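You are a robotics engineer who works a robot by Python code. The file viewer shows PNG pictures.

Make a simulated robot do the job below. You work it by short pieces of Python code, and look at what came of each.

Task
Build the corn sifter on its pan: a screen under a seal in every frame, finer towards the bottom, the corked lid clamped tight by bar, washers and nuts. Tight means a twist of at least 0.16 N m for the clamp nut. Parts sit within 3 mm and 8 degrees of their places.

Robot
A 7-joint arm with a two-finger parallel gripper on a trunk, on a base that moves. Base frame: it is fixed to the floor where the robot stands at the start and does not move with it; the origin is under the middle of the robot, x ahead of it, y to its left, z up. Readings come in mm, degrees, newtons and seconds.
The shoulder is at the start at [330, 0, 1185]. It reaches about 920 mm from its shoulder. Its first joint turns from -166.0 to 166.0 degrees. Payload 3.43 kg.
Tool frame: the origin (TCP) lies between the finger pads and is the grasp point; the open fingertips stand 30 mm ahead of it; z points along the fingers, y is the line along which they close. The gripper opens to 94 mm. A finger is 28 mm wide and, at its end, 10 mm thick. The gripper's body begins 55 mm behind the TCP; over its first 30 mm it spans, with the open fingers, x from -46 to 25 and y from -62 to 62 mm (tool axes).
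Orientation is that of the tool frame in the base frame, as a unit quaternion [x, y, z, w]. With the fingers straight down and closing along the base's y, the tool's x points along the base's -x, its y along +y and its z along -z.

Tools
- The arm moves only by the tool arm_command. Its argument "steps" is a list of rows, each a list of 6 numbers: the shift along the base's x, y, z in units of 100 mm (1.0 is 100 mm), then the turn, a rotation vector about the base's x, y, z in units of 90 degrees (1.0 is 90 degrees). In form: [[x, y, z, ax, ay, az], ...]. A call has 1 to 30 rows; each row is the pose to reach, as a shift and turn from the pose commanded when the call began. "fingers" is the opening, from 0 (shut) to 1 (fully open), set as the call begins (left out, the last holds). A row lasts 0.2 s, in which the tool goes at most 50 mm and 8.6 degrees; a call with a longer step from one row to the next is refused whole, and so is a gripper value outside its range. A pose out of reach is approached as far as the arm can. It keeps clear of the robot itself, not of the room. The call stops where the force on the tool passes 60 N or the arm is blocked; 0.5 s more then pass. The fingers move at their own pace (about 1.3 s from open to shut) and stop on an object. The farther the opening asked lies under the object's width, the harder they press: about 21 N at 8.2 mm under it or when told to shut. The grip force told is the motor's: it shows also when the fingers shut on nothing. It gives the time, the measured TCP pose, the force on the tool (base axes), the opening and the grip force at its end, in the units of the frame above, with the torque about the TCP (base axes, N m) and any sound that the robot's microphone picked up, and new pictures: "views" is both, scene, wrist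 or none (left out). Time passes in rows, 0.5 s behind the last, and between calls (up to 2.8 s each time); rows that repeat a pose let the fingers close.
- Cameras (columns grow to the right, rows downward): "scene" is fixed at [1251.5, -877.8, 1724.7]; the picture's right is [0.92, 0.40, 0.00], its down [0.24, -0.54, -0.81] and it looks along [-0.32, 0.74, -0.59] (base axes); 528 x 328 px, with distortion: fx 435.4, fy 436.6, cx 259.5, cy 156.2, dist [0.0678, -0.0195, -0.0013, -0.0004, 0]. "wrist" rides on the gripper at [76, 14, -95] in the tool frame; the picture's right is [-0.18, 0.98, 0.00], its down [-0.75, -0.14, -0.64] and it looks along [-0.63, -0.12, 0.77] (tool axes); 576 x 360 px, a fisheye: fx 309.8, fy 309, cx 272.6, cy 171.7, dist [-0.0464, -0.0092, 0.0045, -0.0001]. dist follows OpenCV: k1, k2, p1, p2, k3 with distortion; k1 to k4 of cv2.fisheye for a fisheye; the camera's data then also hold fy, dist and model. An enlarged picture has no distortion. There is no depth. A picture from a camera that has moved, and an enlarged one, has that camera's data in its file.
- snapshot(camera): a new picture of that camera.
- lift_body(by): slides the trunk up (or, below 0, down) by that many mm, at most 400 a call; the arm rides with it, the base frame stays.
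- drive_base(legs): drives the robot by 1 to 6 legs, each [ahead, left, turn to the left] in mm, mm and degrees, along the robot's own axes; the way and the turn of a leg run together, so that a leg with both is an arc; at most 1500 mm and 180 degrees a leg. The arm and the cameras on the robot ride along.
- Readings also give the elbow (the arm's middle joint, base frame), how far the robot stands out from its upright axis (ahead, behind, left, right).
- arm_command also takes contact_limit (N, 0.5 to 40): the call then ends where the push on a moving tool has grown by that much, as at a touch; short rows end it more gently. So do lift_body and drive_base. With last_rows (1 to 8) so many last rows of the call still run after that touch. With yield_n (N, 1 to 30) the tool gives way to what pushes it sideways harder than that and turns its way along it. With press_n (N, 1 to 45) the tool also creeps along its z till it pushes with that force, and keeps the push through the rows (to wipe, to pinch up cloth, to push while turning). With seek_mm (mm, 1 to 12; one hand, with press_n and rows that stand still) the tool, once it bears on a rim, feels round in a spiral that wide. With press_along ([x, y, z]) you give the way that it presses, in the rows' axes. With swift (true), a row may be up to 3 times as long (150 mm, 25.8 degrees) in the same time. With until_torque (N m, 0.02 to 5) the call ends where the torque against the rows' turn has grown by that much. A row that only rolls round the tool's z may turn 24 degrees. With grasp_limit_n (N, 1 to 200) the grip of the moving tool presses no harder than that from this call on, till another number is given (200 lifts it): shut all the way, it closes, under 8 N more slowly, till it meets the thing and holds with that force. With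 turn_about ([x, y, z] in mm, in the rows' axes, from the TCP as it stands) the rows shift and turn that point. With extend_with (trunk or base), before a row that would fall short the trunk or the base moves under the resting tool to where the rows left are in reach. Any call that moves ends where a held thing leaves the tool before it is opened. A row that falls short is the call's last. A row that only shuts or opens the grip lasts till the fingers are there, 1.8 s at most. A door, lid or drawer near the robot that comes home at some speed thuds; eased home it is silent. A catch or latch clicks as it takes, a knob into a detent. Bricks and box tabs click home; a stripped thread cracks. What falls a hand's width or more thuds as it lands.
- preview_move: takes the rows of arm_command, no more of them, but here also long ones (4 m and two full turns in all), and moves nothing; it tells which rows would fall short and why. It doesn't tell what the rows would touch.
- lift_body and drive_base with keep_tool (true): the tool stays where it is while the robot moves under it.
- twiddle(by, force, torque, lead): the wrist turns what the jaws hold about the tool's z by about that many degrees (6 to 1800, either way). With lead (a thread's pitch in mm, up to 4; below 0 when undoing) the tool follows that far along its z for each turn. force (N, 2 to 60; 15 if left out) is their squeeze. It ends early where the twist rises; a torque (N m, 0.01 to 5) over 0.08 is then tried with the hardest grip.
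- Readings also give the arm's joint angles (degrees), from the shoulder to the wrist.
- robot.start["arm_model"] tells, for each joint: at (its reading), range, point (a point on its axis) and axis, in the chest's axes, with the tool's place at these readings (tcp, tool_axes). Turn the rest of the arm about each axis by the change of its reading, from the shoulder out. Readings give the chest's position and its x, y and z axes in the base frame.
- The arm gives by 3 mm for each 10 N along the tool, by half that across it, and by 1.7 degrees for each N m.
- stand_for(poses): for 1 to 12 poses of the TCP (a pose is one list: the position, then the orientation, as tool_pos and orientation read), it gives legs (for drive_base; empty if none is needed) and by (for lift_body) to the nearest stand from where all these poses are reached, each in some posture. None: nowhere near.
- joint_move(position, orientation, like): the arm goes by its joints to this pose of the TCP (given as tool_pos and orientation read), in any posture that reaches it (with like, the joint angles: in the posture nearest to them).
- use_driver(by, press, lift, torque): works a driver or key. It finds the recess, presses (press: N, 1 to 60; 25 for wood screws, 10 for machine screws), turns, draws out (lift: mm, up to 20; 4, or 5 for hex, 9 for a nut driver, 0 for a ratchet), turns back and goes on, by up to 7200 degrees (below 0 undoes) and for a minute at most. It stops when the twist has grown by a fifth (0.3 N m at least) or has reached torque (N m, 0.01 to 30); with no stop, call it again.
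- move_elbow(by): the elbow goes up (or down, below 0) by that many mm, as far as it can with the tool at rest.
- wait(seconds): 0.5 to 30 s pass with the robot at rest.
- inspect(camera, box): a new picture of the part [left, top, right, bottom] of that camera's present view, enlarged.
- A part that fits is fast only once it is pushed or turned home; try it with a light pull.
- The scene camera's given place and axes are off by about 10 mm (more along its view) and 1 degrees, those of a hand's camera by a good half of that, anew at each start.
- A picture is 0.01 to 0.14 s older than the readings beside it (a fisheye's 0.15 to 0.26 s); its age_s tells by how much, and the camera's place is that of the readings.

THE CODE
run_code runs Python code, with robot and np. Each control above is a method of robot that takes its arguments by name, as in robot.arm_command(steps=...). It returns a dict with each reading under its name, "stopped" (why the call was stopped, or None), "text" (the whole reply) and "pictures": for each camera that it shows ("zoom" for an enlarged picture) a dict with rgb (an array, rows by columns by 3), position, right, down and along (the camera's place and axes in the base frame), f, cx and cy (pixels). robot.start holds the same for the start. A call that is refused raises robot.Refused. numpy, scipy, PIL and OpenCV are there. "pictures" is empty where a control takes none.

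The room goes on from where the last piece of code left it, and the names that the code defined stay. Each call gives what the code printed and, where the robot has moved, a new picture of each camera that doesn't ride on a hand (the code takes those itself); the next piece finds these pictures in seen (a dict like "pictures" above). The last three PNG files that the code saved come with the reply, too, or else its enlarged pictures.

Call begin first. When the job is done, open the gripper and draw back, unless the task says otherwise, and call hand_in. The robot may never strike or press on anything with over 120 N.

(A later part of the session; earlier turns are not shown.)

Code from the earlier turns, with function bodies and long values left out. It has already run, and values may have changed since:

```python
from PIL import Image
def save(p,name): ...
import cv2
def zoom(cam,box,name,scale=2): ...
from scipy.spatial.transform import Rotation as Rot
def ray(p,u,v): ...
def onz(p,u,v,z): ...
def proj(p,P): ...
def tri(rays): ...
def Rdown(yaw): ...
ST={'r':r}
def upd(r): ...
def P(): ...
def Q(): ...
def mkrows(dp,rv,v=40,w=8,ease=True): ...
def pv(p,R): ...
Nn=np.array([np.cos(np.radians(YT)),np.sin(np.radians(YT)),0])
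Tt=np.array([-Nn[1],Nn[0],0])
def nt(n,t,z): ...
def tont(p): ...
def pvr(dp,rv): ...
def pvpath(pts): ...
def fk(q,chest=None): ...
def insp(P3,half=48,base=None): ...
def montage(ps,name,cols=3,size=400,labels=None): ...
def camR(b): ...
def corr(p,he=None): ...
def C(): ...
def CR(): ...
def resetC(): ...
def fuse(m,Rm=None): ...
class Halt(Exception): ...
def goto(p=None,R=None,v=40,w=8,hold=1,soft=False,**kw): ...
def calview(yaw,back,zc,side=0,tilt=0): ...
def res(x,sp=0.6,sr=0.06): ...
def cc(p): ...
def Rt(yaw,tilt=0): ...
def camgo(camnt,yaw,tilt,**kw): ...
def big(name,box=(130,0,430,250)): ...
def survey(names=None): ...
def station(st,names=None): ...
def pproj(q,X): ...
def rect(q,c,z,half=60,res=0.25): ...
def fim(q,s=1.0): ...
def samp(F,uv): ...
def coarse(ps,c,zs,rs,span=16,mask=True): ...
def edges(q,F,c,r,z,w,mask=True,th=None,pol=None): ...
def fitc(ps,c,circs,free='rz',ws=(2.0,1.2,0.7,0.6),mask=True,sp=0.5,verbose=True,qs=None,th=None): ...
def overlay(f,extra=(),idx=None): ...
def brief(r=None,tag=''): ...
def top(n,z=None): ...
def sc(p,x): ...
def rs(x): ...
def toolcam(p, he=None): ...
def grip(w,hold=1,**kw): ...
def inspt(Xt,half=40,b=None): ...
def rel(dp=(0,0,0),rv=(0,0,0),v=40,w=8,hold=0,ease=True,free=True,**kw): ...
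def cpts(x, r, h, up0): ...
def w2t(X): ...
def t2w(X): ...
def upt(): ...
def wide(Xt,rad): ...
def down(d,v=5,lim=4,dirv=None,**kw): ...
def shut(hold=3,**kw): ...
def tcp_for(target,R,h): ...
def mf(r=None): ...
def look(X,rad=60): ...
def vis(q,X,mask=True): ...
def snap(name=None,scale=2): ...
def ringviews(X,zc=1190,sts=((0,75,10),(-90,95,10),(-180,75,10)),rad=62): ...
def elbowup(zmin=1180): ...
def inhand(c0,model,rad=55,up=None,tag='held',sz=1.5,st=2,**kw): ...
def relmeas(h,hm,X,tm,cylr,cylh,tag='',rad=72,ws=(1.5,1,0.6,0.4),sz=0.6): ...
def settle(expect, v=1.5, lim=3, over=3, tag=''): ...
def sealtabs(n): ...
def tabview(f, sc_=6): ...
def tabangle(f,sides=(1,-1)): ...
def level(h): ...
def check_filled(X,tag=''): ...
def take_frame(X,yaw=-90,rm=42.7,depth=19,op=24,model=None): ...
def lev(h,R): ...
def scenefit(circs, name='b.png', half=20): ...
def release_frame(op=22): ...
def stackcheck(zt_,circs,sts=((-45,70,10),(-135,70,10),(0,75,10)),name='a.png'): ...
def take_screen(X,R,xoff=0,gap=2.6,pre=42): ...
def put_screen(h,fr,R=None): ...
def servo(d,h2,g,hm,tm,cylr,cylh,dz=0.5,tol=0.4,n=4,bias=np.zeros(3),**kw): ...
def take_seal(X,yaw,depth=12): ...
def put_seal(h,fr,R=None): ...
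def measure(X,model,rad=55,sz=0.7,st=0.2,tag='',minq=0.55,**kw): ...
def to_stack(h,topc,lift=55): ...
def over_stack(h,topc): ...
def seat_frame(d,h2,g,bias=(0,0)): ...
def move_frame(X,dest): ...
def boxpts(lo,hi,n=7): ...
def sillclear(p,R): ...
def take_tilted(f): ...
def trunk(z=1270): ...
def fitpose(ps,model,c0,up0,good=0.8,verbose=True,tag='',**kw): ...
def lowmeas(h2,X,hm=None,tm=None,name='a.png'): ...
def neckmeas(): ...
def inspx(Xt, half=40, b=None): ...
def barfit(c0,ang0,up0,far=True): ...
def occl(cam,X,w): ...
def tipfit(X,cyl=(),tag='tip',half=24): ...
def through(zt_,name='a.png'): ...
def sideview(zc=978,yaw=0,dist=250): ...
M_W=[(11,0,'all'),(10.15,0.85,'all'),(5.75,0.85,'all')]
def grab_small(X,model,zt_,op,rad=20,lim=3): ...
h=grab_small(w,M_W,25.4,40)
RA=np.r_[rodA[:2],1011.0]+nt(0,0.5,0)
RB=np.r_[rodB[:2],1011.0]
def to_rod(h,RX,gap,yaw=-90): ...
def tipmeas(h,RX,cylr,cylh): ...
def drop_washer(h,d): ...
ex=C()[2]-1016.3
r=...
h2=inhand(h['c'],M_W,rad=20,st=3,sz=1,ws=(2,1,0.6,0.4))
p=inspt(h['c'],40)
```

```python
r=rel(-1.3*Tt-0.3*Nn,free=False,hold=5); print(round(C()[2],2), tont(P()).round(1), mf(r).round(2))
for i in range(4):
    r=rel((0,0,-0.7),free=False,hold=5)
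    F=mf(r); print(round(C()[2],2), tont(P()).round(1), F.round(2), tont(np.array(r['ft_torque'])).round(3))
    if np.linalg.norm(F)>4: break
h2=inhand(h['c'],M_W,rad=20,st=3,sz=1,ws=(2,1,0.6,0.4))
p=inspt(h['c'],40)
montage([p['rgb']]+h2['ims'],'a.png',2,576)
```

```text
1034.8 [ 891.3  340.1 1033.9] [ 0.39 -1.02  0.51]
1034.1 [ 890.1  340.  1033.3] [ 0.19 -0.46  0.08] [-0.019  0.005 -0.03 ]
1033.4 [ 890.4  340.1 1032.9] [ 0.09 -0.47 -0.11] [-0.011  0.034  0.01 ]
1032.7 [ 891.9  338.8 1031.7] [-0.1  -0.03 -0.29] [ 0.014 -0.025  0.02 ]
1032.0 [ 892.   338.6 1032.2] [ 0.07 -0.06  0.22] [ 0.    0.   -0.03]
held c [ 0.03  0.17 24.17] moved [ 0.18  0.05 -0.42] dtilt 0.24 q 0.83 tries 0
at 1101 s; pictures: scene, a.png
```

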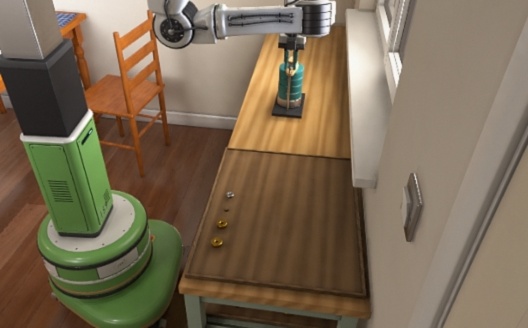

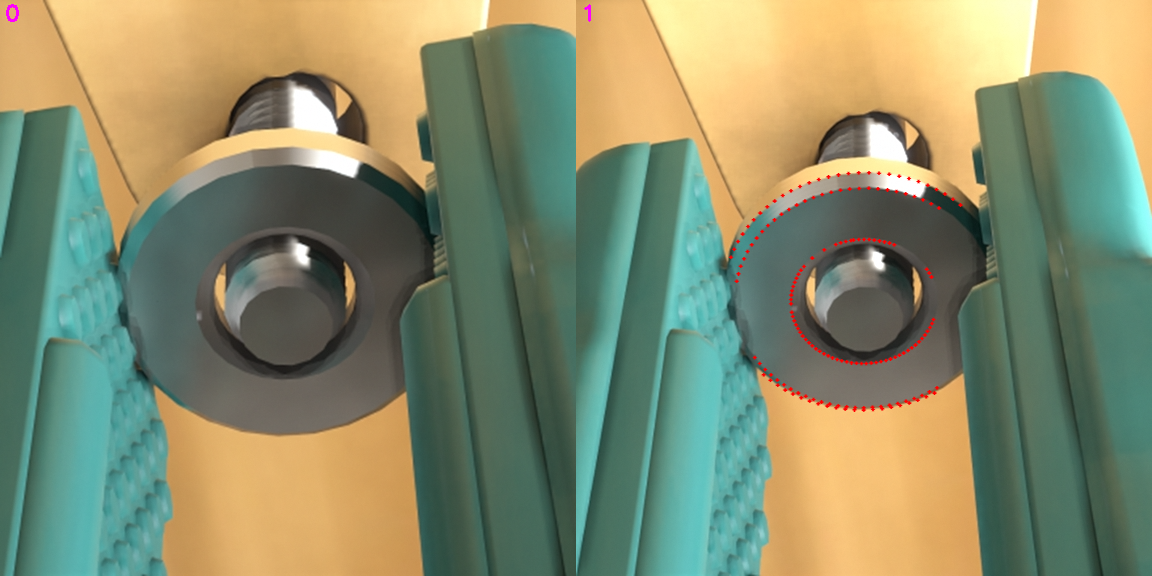

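```python
print('centred pose A', tont(C()).round(2)); CA_w=C().copy()
ex=C()[2]-1016.3; went=settle(ex,v=1.5,lim=3,over=2.5); print(mf(rel(hold=4)).round(2), tont(C()).round(1))
h2=inhand(h['c'],M_W,rad=20,st=3,sz=1,ws=(2,1,0.6,0.4))
p=wide(h['c'],35)
montage([p['rgb']]+h2['ims'],'a.png',2,576)
```

```text
centred pose A [ 891.33  338.72 1032.  ]
 went 16.0 of 15.7 stopped F [0.5 0.8 1.7] T [ 0.05 -0.01 -0.01]
[0.25 0.54 1.42] [ 891.3  338.7 1016. ]
held c [-0.12  0.14 24.3 ] moved [ 0.03  0.02 -0.29] dtilt 0.89 q 0.75 tries 17
at 1105 s; pictures: scene, a.png
```

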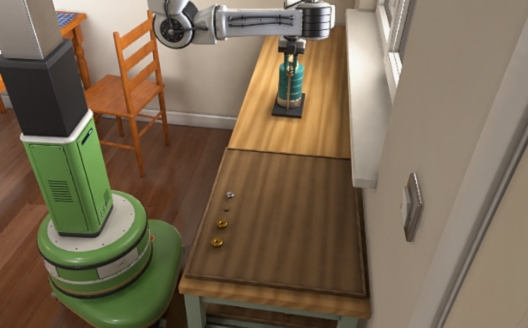

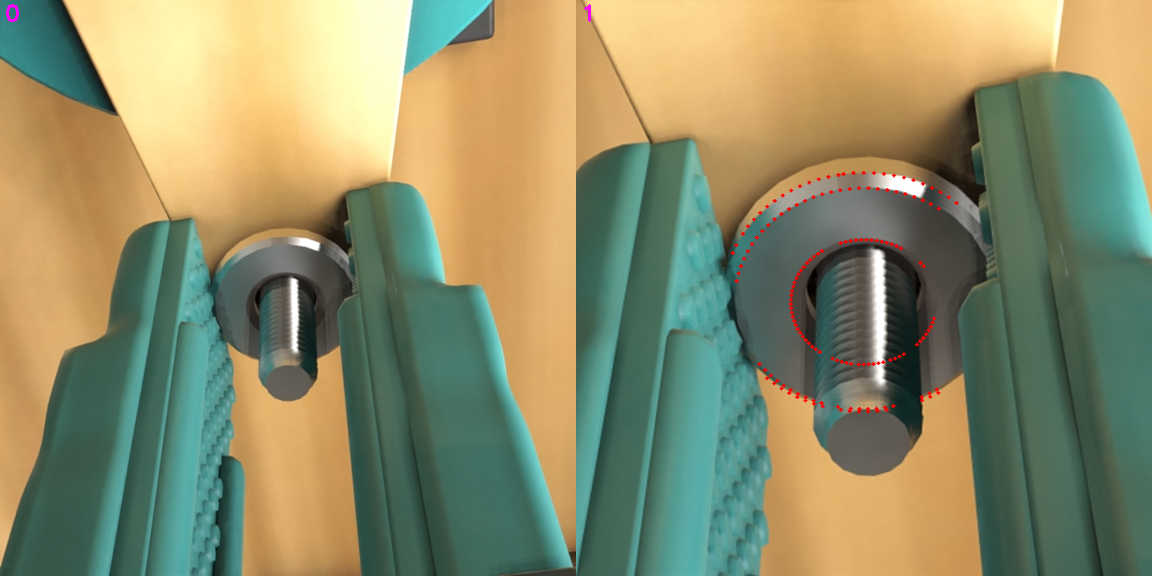

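```python
rel((0,0,0.5),free=False); grip(32,hold=3); rel((0,0,10),v=6,free=False,hold=2)
p1_=wide([0,0,36],35)
rel((0,0,20),v=6,free=False); rel((0,0,30),v=15,hold=2)
p2_=wide(w2t(RA-[0,0,20]),35)
montage([p1_['rgb'],p2_['rgb']],'a.png',2,576)
```

```text
at 1111 s; pictures: scene, a.png
```

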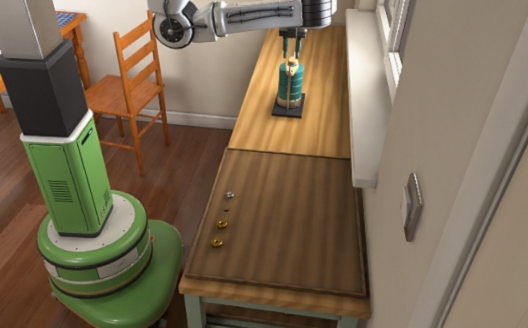

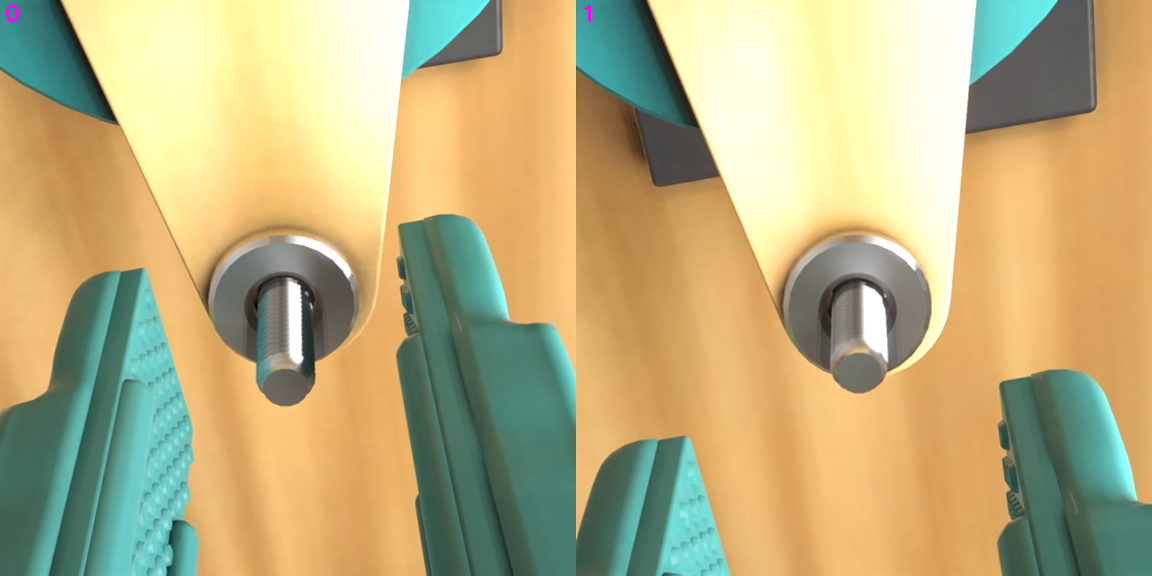

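```python
R=Rt(-90)
goto(nt(891,339,1095),R,v=20); goto(nt(870,120,1095),R,v=35); goto(nt(850,-190.3,960),R,v=35,fingers=40/94)
w=nt(758.5,-190.3,818)
print(pv(nt(758.5,-190.3,920),R)) if False else None
goto(nt(758.5,-190.3,920),R,v=25); goto(nt(758.5,-190.3,868),R,v=15,hold=2); brief()
f=measure(w,M_W,rad=20,tag='part',sz=0.5,minq=0.4); print(tont(f['w']))
montage([snap('wrist')['rgb'] if False else wide(w2t(w),60)['rgb']]+f['ims'],'a.png',2,576)
```

```text
t 1119.2 ntz [ 758.8 -191.   868.4] C [ 758.6 -190.5  868.1] yaw,tilt,roll [-90.   -0.2   0. ] F [ 0.1 -0.4  0.3] T [ 0.    0.   -0.02] w 40.1 g 0.1 elb [ 580. -404. 1251.] j [ 100   90 -132  131 -121   60  -46] | stop: None ['mean force: [0.02, 0.11, -0.18]']
part c [ 0.28  0.55 49.19] moved [ 0.1   0.61 -0.89] dtilt 0.06 q 0.92 tries 0
[ 759.11488236 -190.19473829  818.89119317]
at 1120 s; pictures: scene, a.png
```

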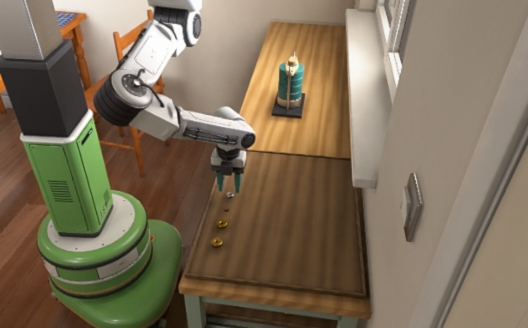

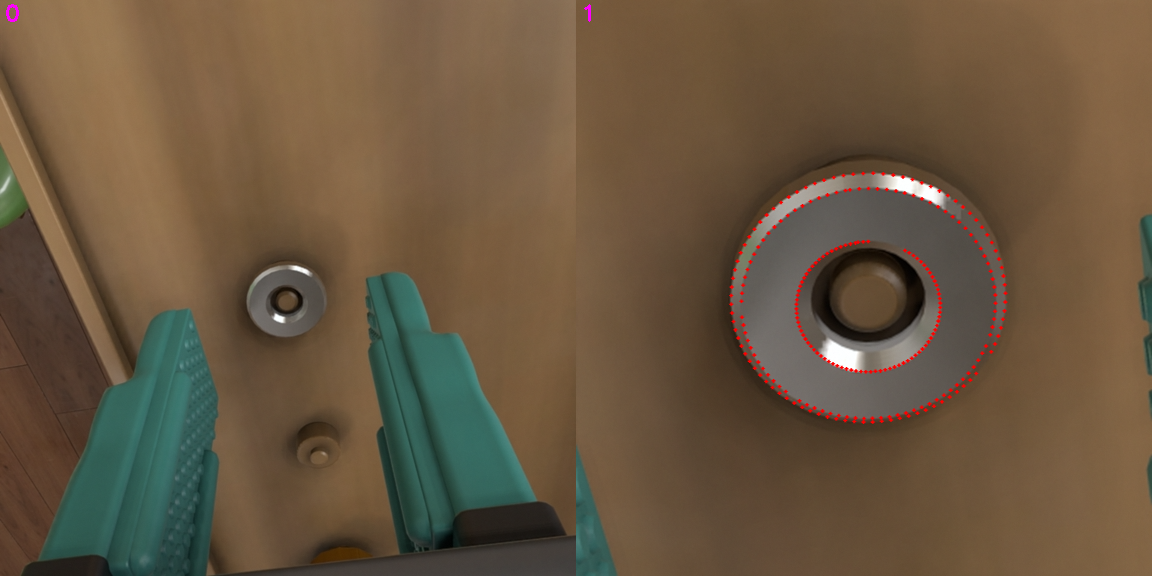

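```python
h=grab_small(f['w'],M_W,25.4,40); print(h['c'],h['up'])
```

```text
part c [ 0.45  0.44 48.71] moved [ 0.17 -0.1  -0.48] dtilt 0.03 q 0.89 tries 0
part c [-0.24  0.59 34.17] moved [-0.25  0.59 -0.23] dtilt 0.02 q 0.87 tries 0
held c [-0.15 -0.02 26.56] moved [-0.15 -0.02  1.16] dtilt 0.02 q 0.89 tries 0
held c [-0.26 -0.33 25.54] moved [-0.26 -0.33  0.14] dtilt 0.01 q 0.89 tries 0
 t 1126.0 ntz [ 760.1 -190.3  843.6] C [ 759.4 -190.3  844.3] yaw,tilt,roll [-90.   -0.2   0. ] F [-0.5  0.9  0.5] T [-0.01  0.02  0.03] w 20.3 g 20.5 elb [ 584. -405. 1233.] j [ 100   87 -134  129 -124   60  -46] | stop: None ['mean force: [-0.23, 0.09, 0.03]']
held c [-0.41  0.08 25.32] moved [-0.16  0.08 -0.22] dtilt 0.19 q 0.86 tries 0
[-0.4125081   0.08180259 25.32496927] [-0.00312542  0.00221344 -0.99999267]
at 1129 s; pictures: scene, a.png
```

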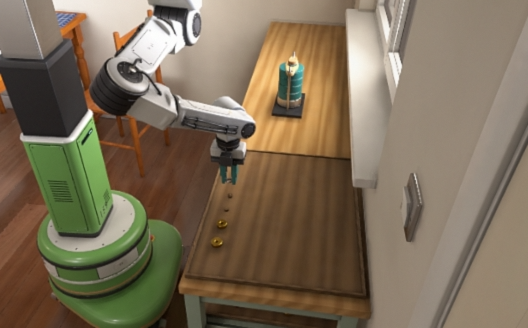

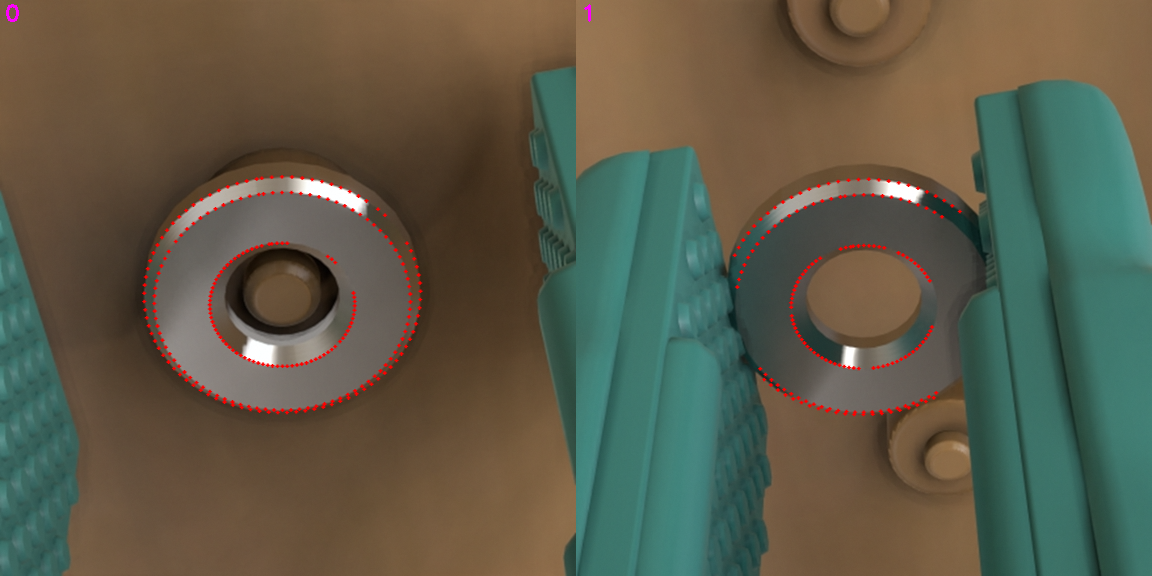

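```python
print(tont(RA),tont(RB))
to_rod(h,RB,32)
h=inhand(h['c'],M_W,rad=20,st=2,sz=0.5,ws=(2,1,0.6,0.4))
d,f=tipmeas(h,RB,11.3,(-4.2,0.5))
montage(h['ims']+f['ims'],'a.png',2,576)
```

```text
[ 891.73976849  338.84455574 1011.        ] [ 895.25986199  474.76859785 1011.        ]
 t 1138.0 ntz [ 895.5  475.6 1068. ] C [ 895.2  475.3 1068.2] yaw,tilt,roll [-90.    0.2   0.1] F [0.3 0.  0.5] T [ 0.03 -0.01  0.05] w 20.3 g 20.7 elb [ 918.  150. 1307.] j [ -19   96 -100   67  -80   83   -1] | stop: None ['mean force: [-0.37, -0.06, 0.05]']
held c [-0.39  0.11 25.16] moved [ 0.03  0.03 -0.16] dtilt 0.47 q 0.88 tries 0
tip c [-0.12  0.09 57.21] moved [ 0.42  0.05 -0.03] dtilt 0.0 q 0.81 tries 0
tip-held [ -0.03   0.28 -32.05]
at 1139 s; pictures: scene, a.png
```

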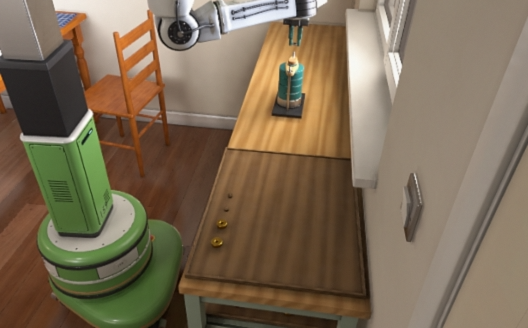

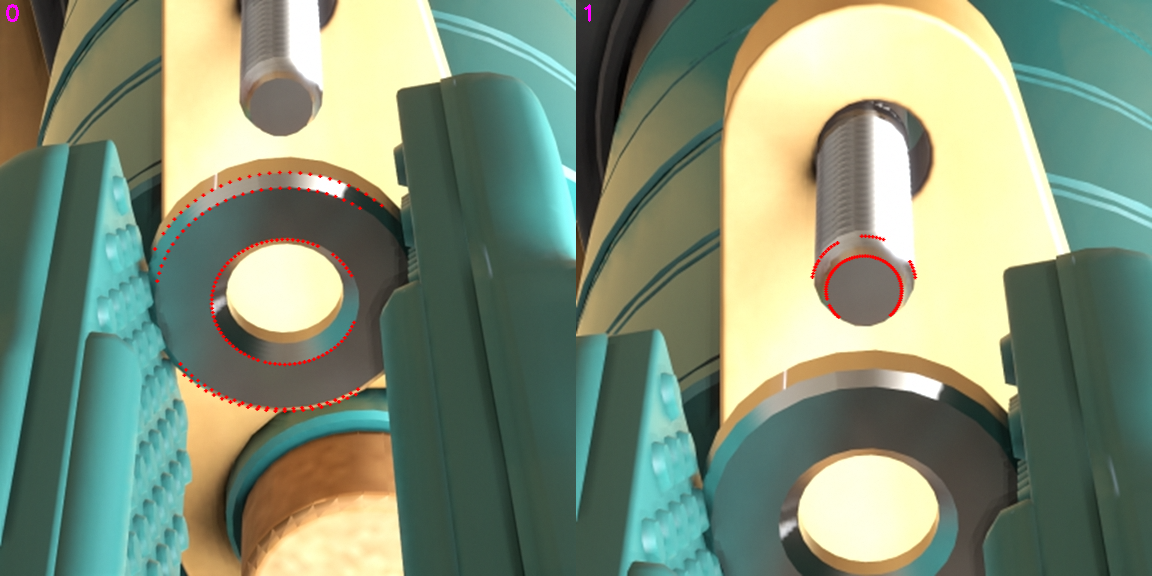

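```python
def feel_down(dist,step=0.7,fmax=5,k=0.5,n=25):
    z1=C()[2]-dist
    for i in range(n):
        r=rel(hold=4,free=False) if i==0 else r
        F=mf(r); lat=np.array([F[0],F[1]]); s=np.zeros(2)
        if np.linalg.norm(lat)>0.55: s=np.clip(k*lat,-0.6,0.6)
        dz=-min(step,C()[2]-z1) if F[2]<2.5 else 0
        if F[2]>fmax: dz=0.4
        if C()[2]-z1<0.05 and F[2]<1.2 and np.linalg.norm(lat)<0.8: return True
        r=rel(s[0]*Nn+s[1]*Tt+[0,0,dz],free=False,hold=5); print(tont(C()).round(2),mf(r).round(2))
    return False
rel([0,0,d[2]+6],v=4,free=False,hold=2); brief()
pa=inspt(h['c'],32)
ok=feel_down(7,step=1.0); print(ok)
pb=inspt(h['c'],32)
montage([pa['rgb'],pb['rgb']],'a.png',2,576)
```

```text
t 1140.8 ntz [ 894.5  474.1 1041.8] C [ 895.2  475.3 1042.2] yaw,tilt,roll [-90.    0.2   0.1] F [0.1 0.1 0.5] T [-0.01 -0.01 -0.02] w 20.3 g 21.0 elb [ 918.  147. 1291.] j [ -19   94 -101   67  -82   81   -1] | stop: None ['mean force: [-0.49, -0.1, -0.23]']
[ 895.25  475.28 1041.2 ] [-0.02 -0.   -0.01]
[ 895.25  475.28 1040.2 ] [-0.12  0.14 -0.07]
[ 895.25  475.28 1039.2 ] [0.03 0.01 0.09]
[ 895.25  475.28 1038.2 ] [ 0.1   0.09 -0.07]
[ 895.25  475.28 1037.2 ] [-0.12  0.18 -0.14]
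[ 895.25  475.28 1036.2 ] [-0.09  0.07 -0.1 ]
[ 895.25  475.28 1035.2 ] [-0.31 -0.03  0.01]
True
at 1151 s; pictures: scene, a.png
```

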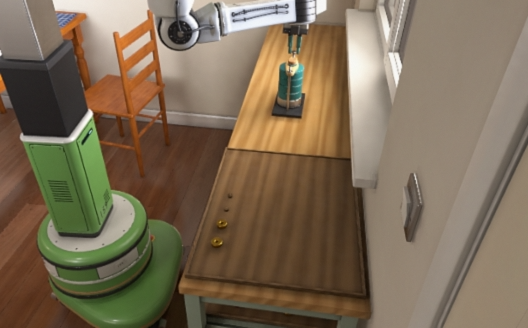

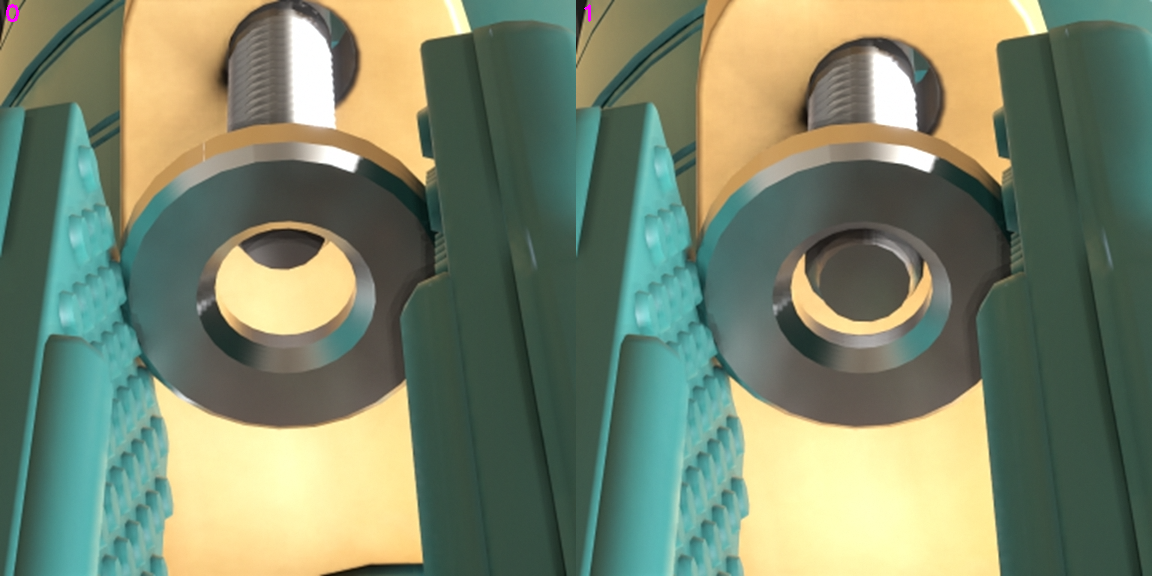

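```python
ok=feel_down(4,step=0.8); print(ok); CB_w=C().copy()
pa=inspt(h['c'],32)
if ok:
    ex=C()[2]-1016.3; went=settle(ex,v=1.5,lim=3,over=2.5); print(mf(rel(hold=4)).round(2), tont(C()).round(1))
pb=wide(h['c'],35)
montage([pa['rgb'],pb['rgb']],'a.png',2,576)
```

```text
[ 895.25  475.28 1034.4 ] [-0.28  0.91  0.03]
[ 895.11  475.73 1033.6 ] [-0.18 -0.34 -0.23]
[ 895.11  475.73 1032.8 ] [-0.08 -0.04 -0.04]
[ 895.11  475.73 1032.  ] [ 0.23 -0.15  0.18]
[ 895.11  475.73 1031.2 ] [-0.2  -0.03 -0.22]
True
 went 15.9 of 14.9 stopped F [-0.4 -0.9  0.9] T [-0.05 -0.02  0.02]
[-0.53 -0.71  1.29] [ 895.1  475.7 1015.3]
at 1163 s; pictures: scene, a.png
```

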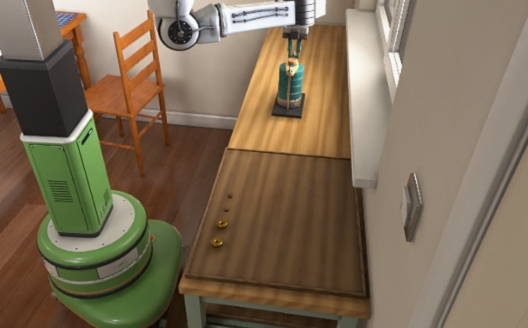

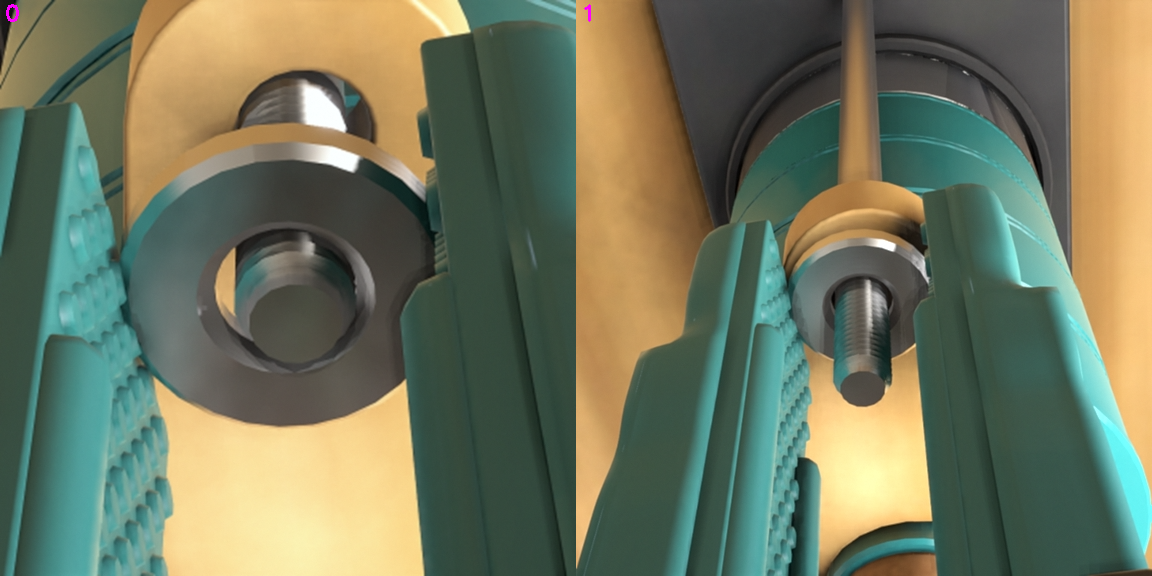

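```python
rel((0,0,0.7),free=False); grip(32,hold=3); rel((0,0,10),v=6,free=False,hold=2)
p1_=wide([0,0,36],35)
rel((0,0,20),v=6,free=False); rel((0,0,30),v=15,hold=2)
p2_=wide(w2t(RB-[0,0,20]),35)
R=Rt(-90)
goto(nt(895,475,1095),R,v=20); goto(nt(870,120,1095),R,v=35); goto(nt(850,-190.3,960),R,v=35,fingers=50/94)
n2=nt(759.7,-320.8,823); n1=nt(760.1,-391.2,823)
goto(nt(759.7,-320.8,930),R,v=25); goto(nt(759.7,-320.8,875),R,v=15,hold=2); brief()
p3_=wide(w2t(n2),60); p4_=wide(w2t(n2),22)
montage([p1_['rgb'],p2_['rgb'],p3_['rgb'],p4_['rgb']],'a.png',2,576)
```

```text
t 1178.0 ntz [ 760.7 -319.9  876.3] C [ 759.9 -320.6  875.3] yaw,tilt,roll [-89.9  -0.   -0.2] F [0.  0.  0.3] T [-0.01  0.01  0.01] w 50.2 g 0.0 elb [ 511. -397. 1282.] j [ 112   94 -129  115 -104   53  -79] | stop: None ['mean force: [0.23, -0.19, 0.17]']
at 1178 s; pictures: scene, a.png
```

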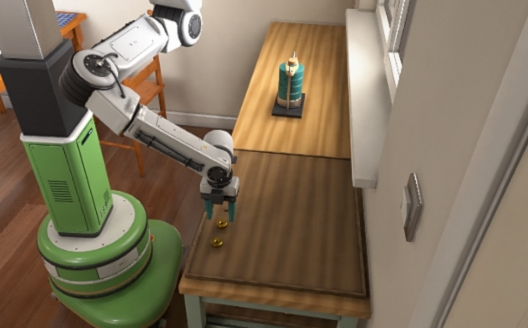

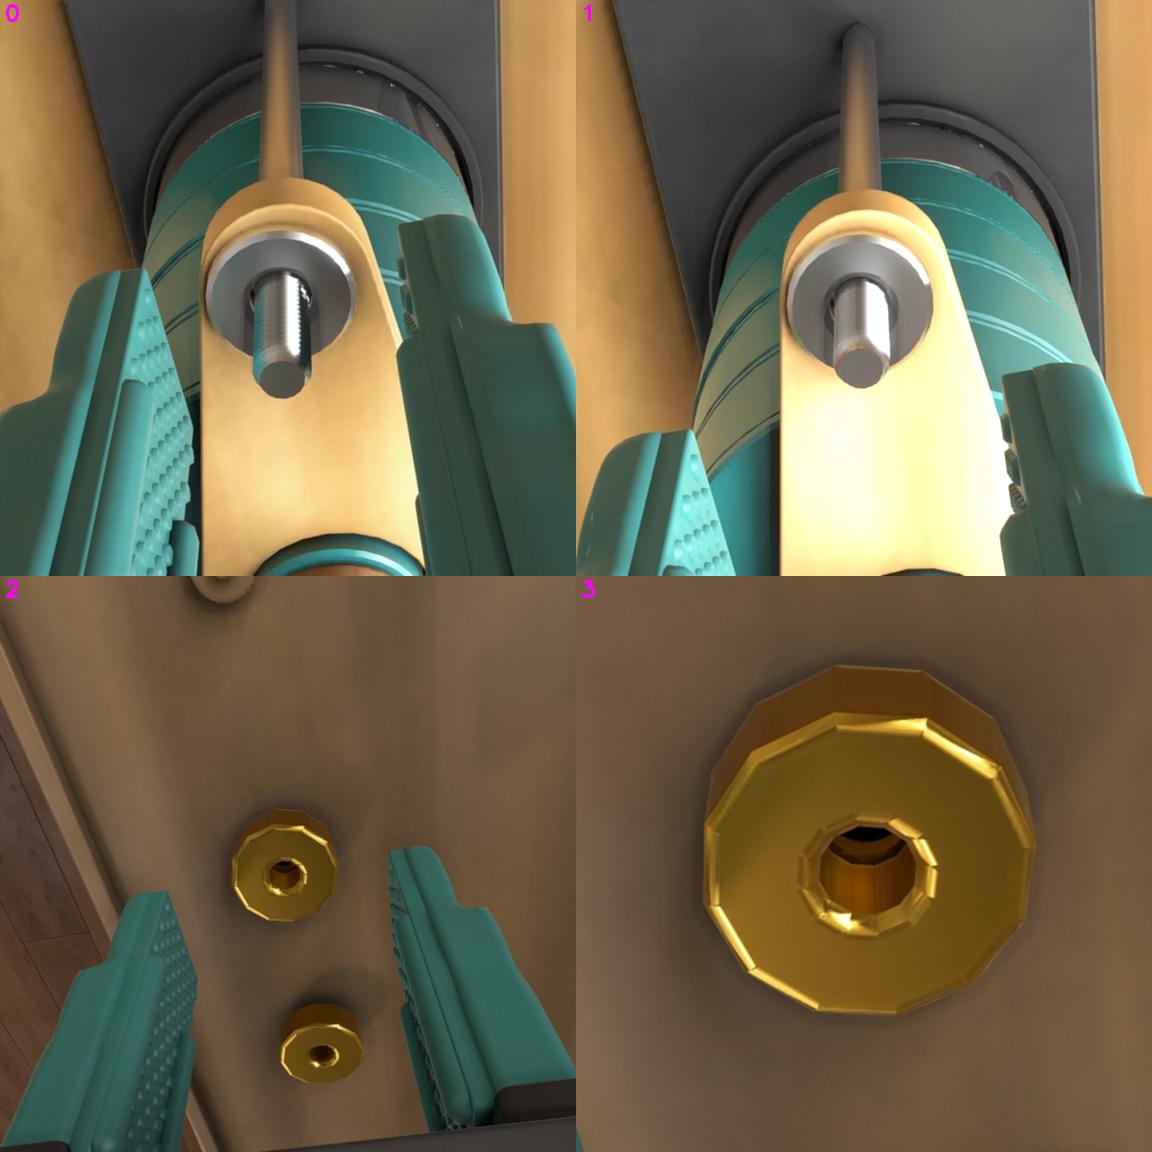

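```python
from scipy.optimize import least_squares
from scipy import ndimage as ndi
def nutpts(x,r,h,up0,N=12):
    # x=[c(3),tilt(2),phi deg]; corners of the 12-gon, tool frame; phi measured from tool x toward tool y
    e1=np.array([1.,0,0]); e1=e1-up0*(e1@up0); e1/=np.linalg.norm(e1); e2=-np.cross(up0,e1)
    Rr=Rot.from_rotvec(np.radians(x[3]*e1+x[4]*e2)); a,b,up=Rr.apply(e1),Rr.apply(e2),Rr.apply(up0)
    th=np.radians(x[5]+np.arange(N)*360/N)
    return x[:3]+h*up+r*(np.cos(th)[:,None]*a+np.sin(th)[:,None]*b)
q=toolcam(p4_); up0=upt(); print(up0)
topc=np.array([(836,712),(928,718),(1001,767),(1035,848),(1022,930),(970,988),(897,1014),(818,1010),(750,971),(707,905),(704,826),(749,752)])-576.
botc={0:(835,665),1:(923,671),2:(993,716),11:(756,703),10:(711,775)}
c0=w2t(n2)
def res(y):
    x=np.r_[y[:2],c0[2],0,0,y[2]]
    a=pproj(q,nutpts(x,y[3],0,up0))-topc
    B=pproj(q,nutpts(x,y[3],-y[4],up0))
    return np.r_[a.ravel(),np.ravel([B[k]-(np.array(v)-576.) for k,v in botc.items()])]
s=least_squares(res,[c0[0],c0[1],-5,14.5,11]); print(s.x.round(2),np.abs(s.fun).round(1))
rel((0,0,-18),v=8,hold=2); p5_=wide(w2t(n2),22); brief()
Image.fromarray(cv2.resize(p5_['rgb'],None,fx=2,fy=2,interpolation=cv2.INTER_CUBIC)).save('a.png')
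```

```text
[-0.00006523  0.00047879 -0.99999988]
[ 0.12  0.31 -0.72 15.01 10.76] [1.7 2.4 1.2 2.2 0.  2.  0.7 3.8 2.2 6.9 3.2 2.7 0.4 3.1 3.  2.4 5.3 1.2 3.1 0.7 1.4 1.7 3.4 1.6 0.  0.6 0.3 0.2 0.2 2.3 1.3 0.5 1.4 3.1]
 t 1179.3 ntz [ 760.6 -321.2  858.1] C [ 760.  -320.7  857.4] yaw,tilt,roll [-89.9  -0.   -0.2] F [ 0.9  0.6 -0.3] T [-0.01  0.02  0.  ] w 50.2 g 0.1 elb [ 513. -396. 1271.] j [ 111   92 -130  113 -106   52  -79] | stop: None ['mean force: [0.1, 0.14, -0.27]']
at 1179 s; pictures: scene, a.png
```

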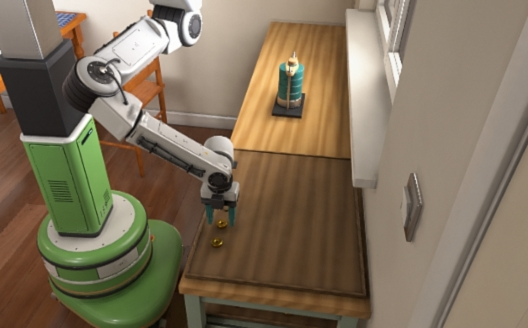

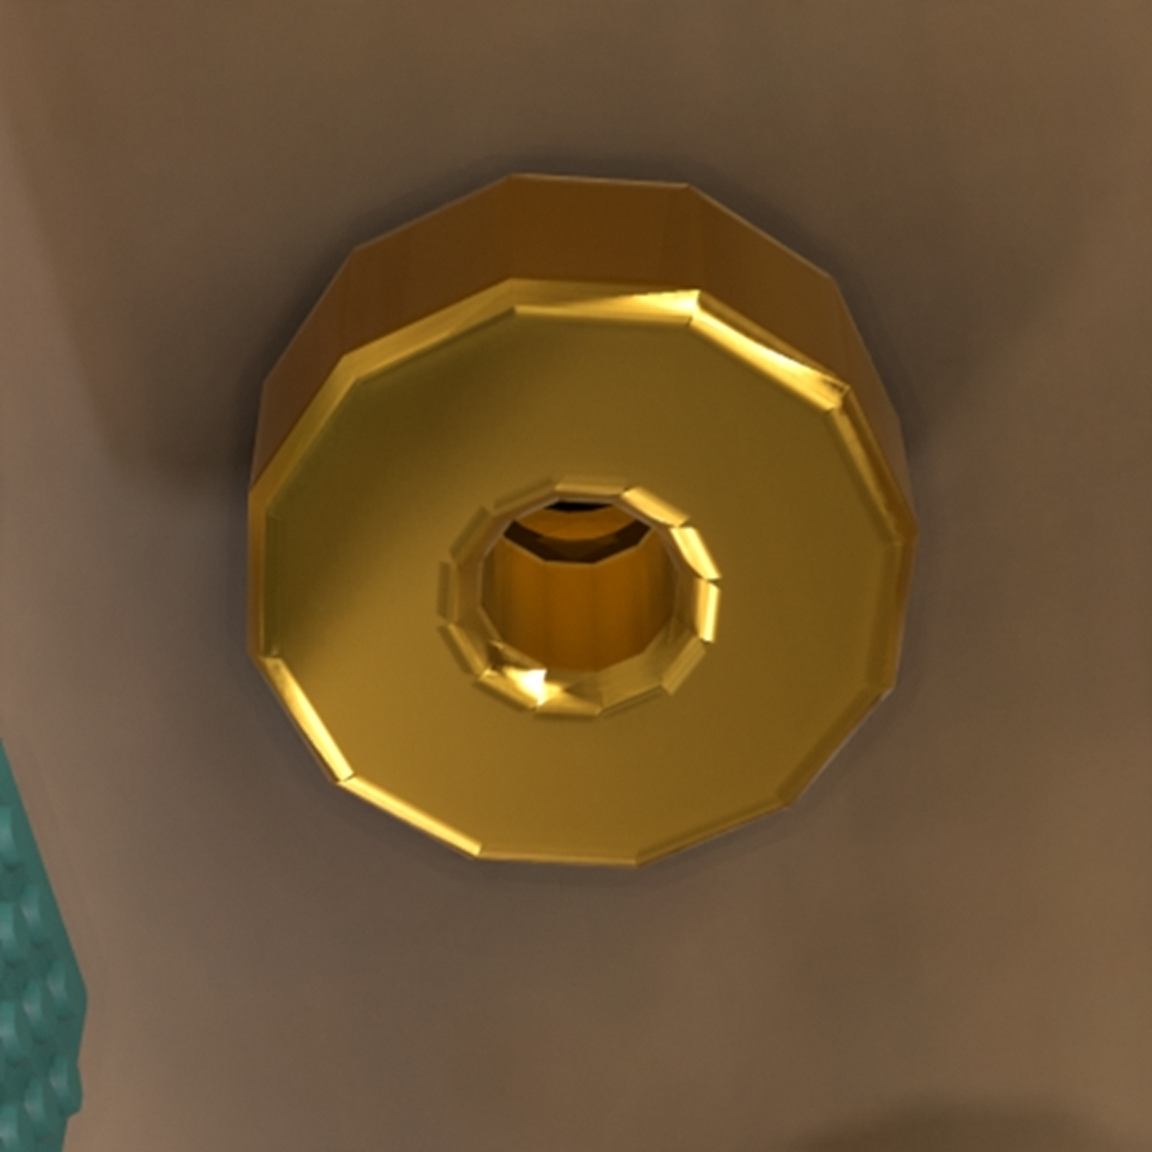

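```python
q5=toolcam(p5_); c5=w2t(n2)
top5=np.array([(512,279), (699,290), (849,386), (918,531), (893,686), (790,805), (637,866), (477,862), (338,783), (249,652), (251,492), (343,356)])/2.-0.25
bot5={0:(510,174),1:(689,184),2:(833,277),11:(355,250),10:(264,381)}
face5={0:(517,309),1:(692,318),2:(831,409),11:(356,378),10:(268,514)}
bore5={7:(549,561),6:(610,561),8:(503,533),5:(656,531)}
def res(y):
    x=np.r_[y[:3],0,0,y[3]]; out=[(pproj(q5,nutpts(x,15.,0,up0))-top5).ravel()]
    for D,r_,h_ in ((bot5,15.,-y[4]),(face5,y[5],y[6]),(bore5,y[7],y[8])):
        B=pproj(q5,nutpts(x,r_,h_,up0)); out.append(np.ravel([B[k]-(np.array(v)/2.-0.25) for k,v in D.items()]))
    return np.concatenate(out)
s=least_squares(res,[c5[0],c5[1],c5[2],-1,11,14,1,4.4,-8]); print(c5.round(2),s.x.round(2),np.abs(s.fun).round(1)); print(tont(t2w(s.x[:3])))
```

```text
[-0.09 -0.38 34.44] [  0.42   0.07  34.14  -1.08  10.46  14.14   0.91   5.13 -11.54] [0.8 0.4 0.4 0.1 0.2 0.6 1.  0.1 2.  0.8 2.3 0.1 2.7 0.4 0.1 1.7 1.7 0.6 0.8 0.4 0.2 1.9 1.  0.8 1.2 0.1 0.5 0.  0.  0.7 0.5 0.4 1.5 1.1 1.3 0.2 0.1 0.2 1.9 0.8 1.  1.8
 0.6 1.1 2.6 1.8 5.2 0.3 3.  1.4 3.  3.6]
[ 760.14181483 -320.29117628  823.29918296]
at 1179 s; pictures: none, as the robot has not moved
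```

```python
M_N=[(15.,0,'all'),(15.,-10.46,'near'),(14.14,0.91,'near')]
US=np.linspace(0.12,0.88,9)
def polypts(x,r,h,up0):
    V=nutpts(x,r,h,up0); V2=np.roll(V,-1,0); X=(V[:,None]*(1-US)[None,:,None]+V2[:,None]*US[None,:,None]).reshape(-1,3)
    T=np.repeat((V2-V)/np.linalg.norm(V2-V,axis=1)[:,None],len(US),0); cen=V.mean(0); Nr=(V+V2)/2-cen; Nr=np.repeat(Nr/np.linalg.norm(Nr,axis=1)[:,None],len(US),0)
    up=(nutpts(x,0,1,up0)[0]-x[:3]); return X,T,Nr,up
def _fitnut(p,c0,phi0,up0,sz=0.7,st=0.2,ws=(1.6,1.0,0.6,0.4),wid=None,model=None):
    model=model or M_N; q=toolcam(p); Fi=fim(q); wid=ST['r']['grip_width'] if wid is None else wid; cam=q['position']
    c0=np.array(c0,float); x=np.r_[c0,0,0,phi0]
    for w in ws:
        E=[]
        for r,h,kind in model:
            X,T,Nr,up=polypts(x,r,h,up0); view=cam-X; fac=(view*Nr).sum(1)/np.linalg.norm(view,axis=1); ok=~occl(cam,X,wid)
            if kind=='near': ok&=fac>0.08
            uv=pproj(q,X); ok&=(uv>4).all(1)&(uv<571).all(1)
            tg=pproj(q,X+0.1*T)-uv; tg/=np.linalg.norm(tg,axis=1)[:,None]; nr=np.c_[tg[:,1],-tg[:,0]]
            sc_=q['f']/((X-cam)@q['along']); s=np.linspace(-w,w,41); pts=uv[:,None]+nr[:,None]*(s[None,:,None]*sc_[:,None,None]); g=0
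            for kk in(-2,0,2): g=g+samp(Fi,pts+nr[:,None]*0.7+tg[:,None]*kk)-samp(Fi,pts-nr[:,None]*0.7+tg[:,None]*kk)
            g=np.linalg.norm(g,axis=2)/3; j=(g*(1-0.3*(s/w)**2)).argmax(1); ii=np.arange(len(j))
            nvis=ok.sum(); ok&=(j>0)&(j<40)&(g[ii,j]>0.01)
            E.append((r,h,ok,pts[ii,j][ok],nr[ok],sc_[ok],np.minimum(g[ii,j][ok]/0.04,1),nvis))
        def rs(x,raw=False):
            o=[]
            for r,h,ok,pts,nr,sc_,wt,_ in E:
                e=((pproj(q,polypts(x,r,h,up0)[0][ok])-pts)*nr).sum(1)/sc_
                if not raw: e=e/max(0.2,w/5); e=wt*np.sign(e)*np.sqrt(np.log1p(e*e))*0.4
                o.append(e)
            if raw: return o
            d=x[:3]-c0
            return np.r_[np.concatenate(o),(d@up0)/sz,d/10,x[3:5]/st,(x[5]-phi0)/50]
        x=least_squares(rs,x,max_nfev=30).x
    e=np.concatenate(rs(x,True)); im=q['rgb'].copy()
    for r,h,ok,*_ in E:
        for u,v in pproj(q,polypts(x,r,h,up0)[0][ok]): cv2.circle(im,(int(round(u*4)),int(round(v*4))),5,(255,0,0),-1,cv2.LINE_AA,2)
    return dict(c=x[:3],phi=x[5]%30,up=polypts(x,1,0,up0)[3],ims=[im],inl=(np.abs(e)<0.2).sum()/max(1,sum(k[-1] for k in E)),p=p)
def fitnut(c0,phi0=None,tag='nut',p=None,up=None,**kw):
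    p=p or wide(c0,22); up=upt() if up is None else up
    fs=[_fitnut(p,c0,ph,up,**kw) for ph in ([phi0] if phi0 is not None else (0,7.5,15,22.5))]
    f=max(fs,key=lambda f:f['inl'])
    if f['inl']<0.7:
        for a,b in ((1.2,0),(-1.2,0),(0,1.2),(0,-1.2)):
            g=_fitnut(p,np.array(c0)+[a,b,0],f['phi'],up,**kw)
            if g['inl']>f['inl']: f=g
    f['w']=t2w(f['c'])
    print(tag,'c',f['c'].round(2),'phi',round(f['phi'],1),'tilt',np.degrees(np.cross(f['up'],upt())).round(2),'q',round(f['inl'],2),'ntz',tont(f['w']).round(2)); return f
fa=fitnut(w2t(n2),p=p5_)
n2=fa['w']
# yaw: rotating the tool by +a about base z (counter-clockwise from above) raises phi (measured about tool z = down) by a
goto(None,Rt(-90-14),w=8,hold=3); fb=fitnut(w2t(n2)); brief()
montage(fa['ims']+fb['ims'],'a.png',2,576)
```

```text
nut c [ 0.16 -0.17 34.66] phi 29.0 tilt [ 0.05 -0.01 -0.  ] q 0.89 ntz [ 759.91 -320.55  822.77]
nut c [-0.07  0.05 34.56] phi 13.8 tilt [ 0.02 -0.01  0.  ] q 0.71 ntz [ 760.13 -320.81  822.89]
 t 1180.6 ntz [ 760.3 -320.9  857.5] C [ 760.1 -320.7  857.4] yaw,tilt,roll [-104.2    0.1   -0.1] F [ 0.5 -0.  -0.1] T [ 0.01 -0.01 -0.05] w 50.2 g 0.0 elb [ 505. -395. 1262.] j [ 112   91 -128  114 -106   55  -65] | stop: None ['mean force: [0.01, 0.19, -0.05]']
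at 1181 s; pictures: scene, a.png
```

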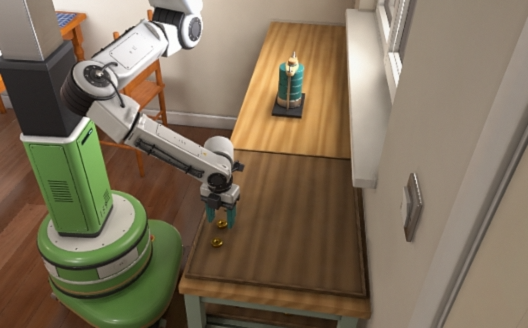

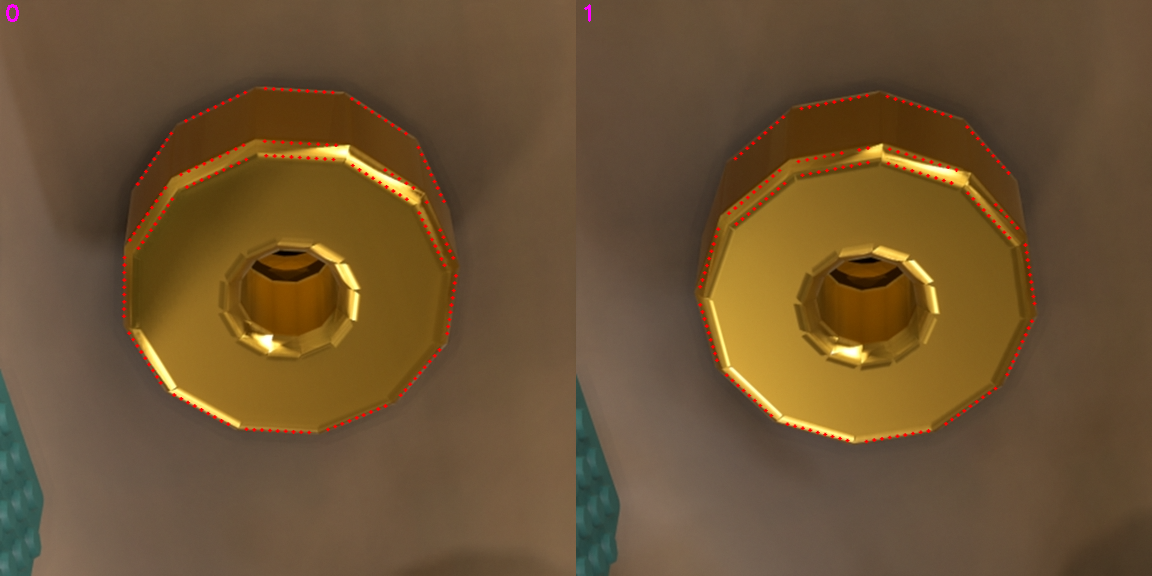

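```python
def grab_nut(X,zt_=16.9):
    f=fitnut(w2t(X),sz=0.5); assert f['inl']>0.55
    d=CR().apply(f['c']-[0,0,zt_])
    rel([d[0],d[1],d[2]+9],v=6,free=False,hold=2)
    f=fitnut(w2t(f['w']),sz=0.5); assert f['inl']>0.55
    d=CR().apply(f['c']-[0,0,zt_]); dph=15-f['phi']
    rel([0.7*d[0],0.7*d[1],-1],rv=(0,0,dph if abs(dph)>1.5 else 0),free=False); r=down(-d[2]-1,v=2,lim=3); assert not r['stopped']
    for i in range(3):
        rel(hold=2,free=False); a=fitnut([0,0,zt_],15,sz=0.7); d=CR().apply(a['c']-[0,0,zt_])
        if np.linalg.norm(d[:2])<0.35 and abs(d[2])<0.8 or i==2: break
        rel(0.65*d,free=False,hold=2)
    shut(); brief(); rel((0,0,10),v=2,free=False); rel((0,0,45),v=15,hold=2)
    h=fitnut(a['c']*[1,0,1],15,st=2,sz=0.5,tag='held'); montage(a['ims']+h['ims'],'a.png',2,576); return h
h=grab_nut(fb['w'])
```

```text
nut c [-0.04  0.02 34.58] phi 13.9 tilt [0.02 0.   0.  ] q 0.73 ntz [ 760.1  -320.78  822.87]
nut c [-1.51  0.64 25.81] phi 14.0 tilt [-0.01 -0.01 -0.  ] q 0.73 ntz [ 760.36 -322.4   822.96]
nut c [ 1.11  0.61 16.9 ] phi 15.2 tilt [-0.02  0.02 -0.  ] q 0.73 ntz [ 761.15 -320.98  822.96]
nut c [-0.14  0.81 17.07] phi 14.1 tilt [-0.02 -0.02 -0.  ] q 0.7 ntz [ 761.6  -321.63  822.79]
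nut c [-0.59 -0.23 16.93] phi 14.1 tilt [-0.02 -0.01 -0.  ] q 0.75 ntz [ 760.97 -322.03  822.82]
 t 1188.5 ntz [ 761.5 -321.5  839.5] C [ 761.3 -321.5  839.8] yaw,tilt,roll [-104.2    0.1   -0.1] F [-1.1  0.7  1.1] T [-0.   -0.01  0.  ] w 29.4 g 21.1 elb [ 511. -397. 1250.] j [ 112   90 -130  112 -108   54  -65] | stop: None ['mean force: [-0.41, -0.09, 0.58]']
held c [ 0.73  0.05 16.76] phi 14.5 tilt [0.95 0.02 0.  ] q 0.94 ntz [ 761.52 -320.77  878.18]
at 1191 s; pictures: scene, a.png
```

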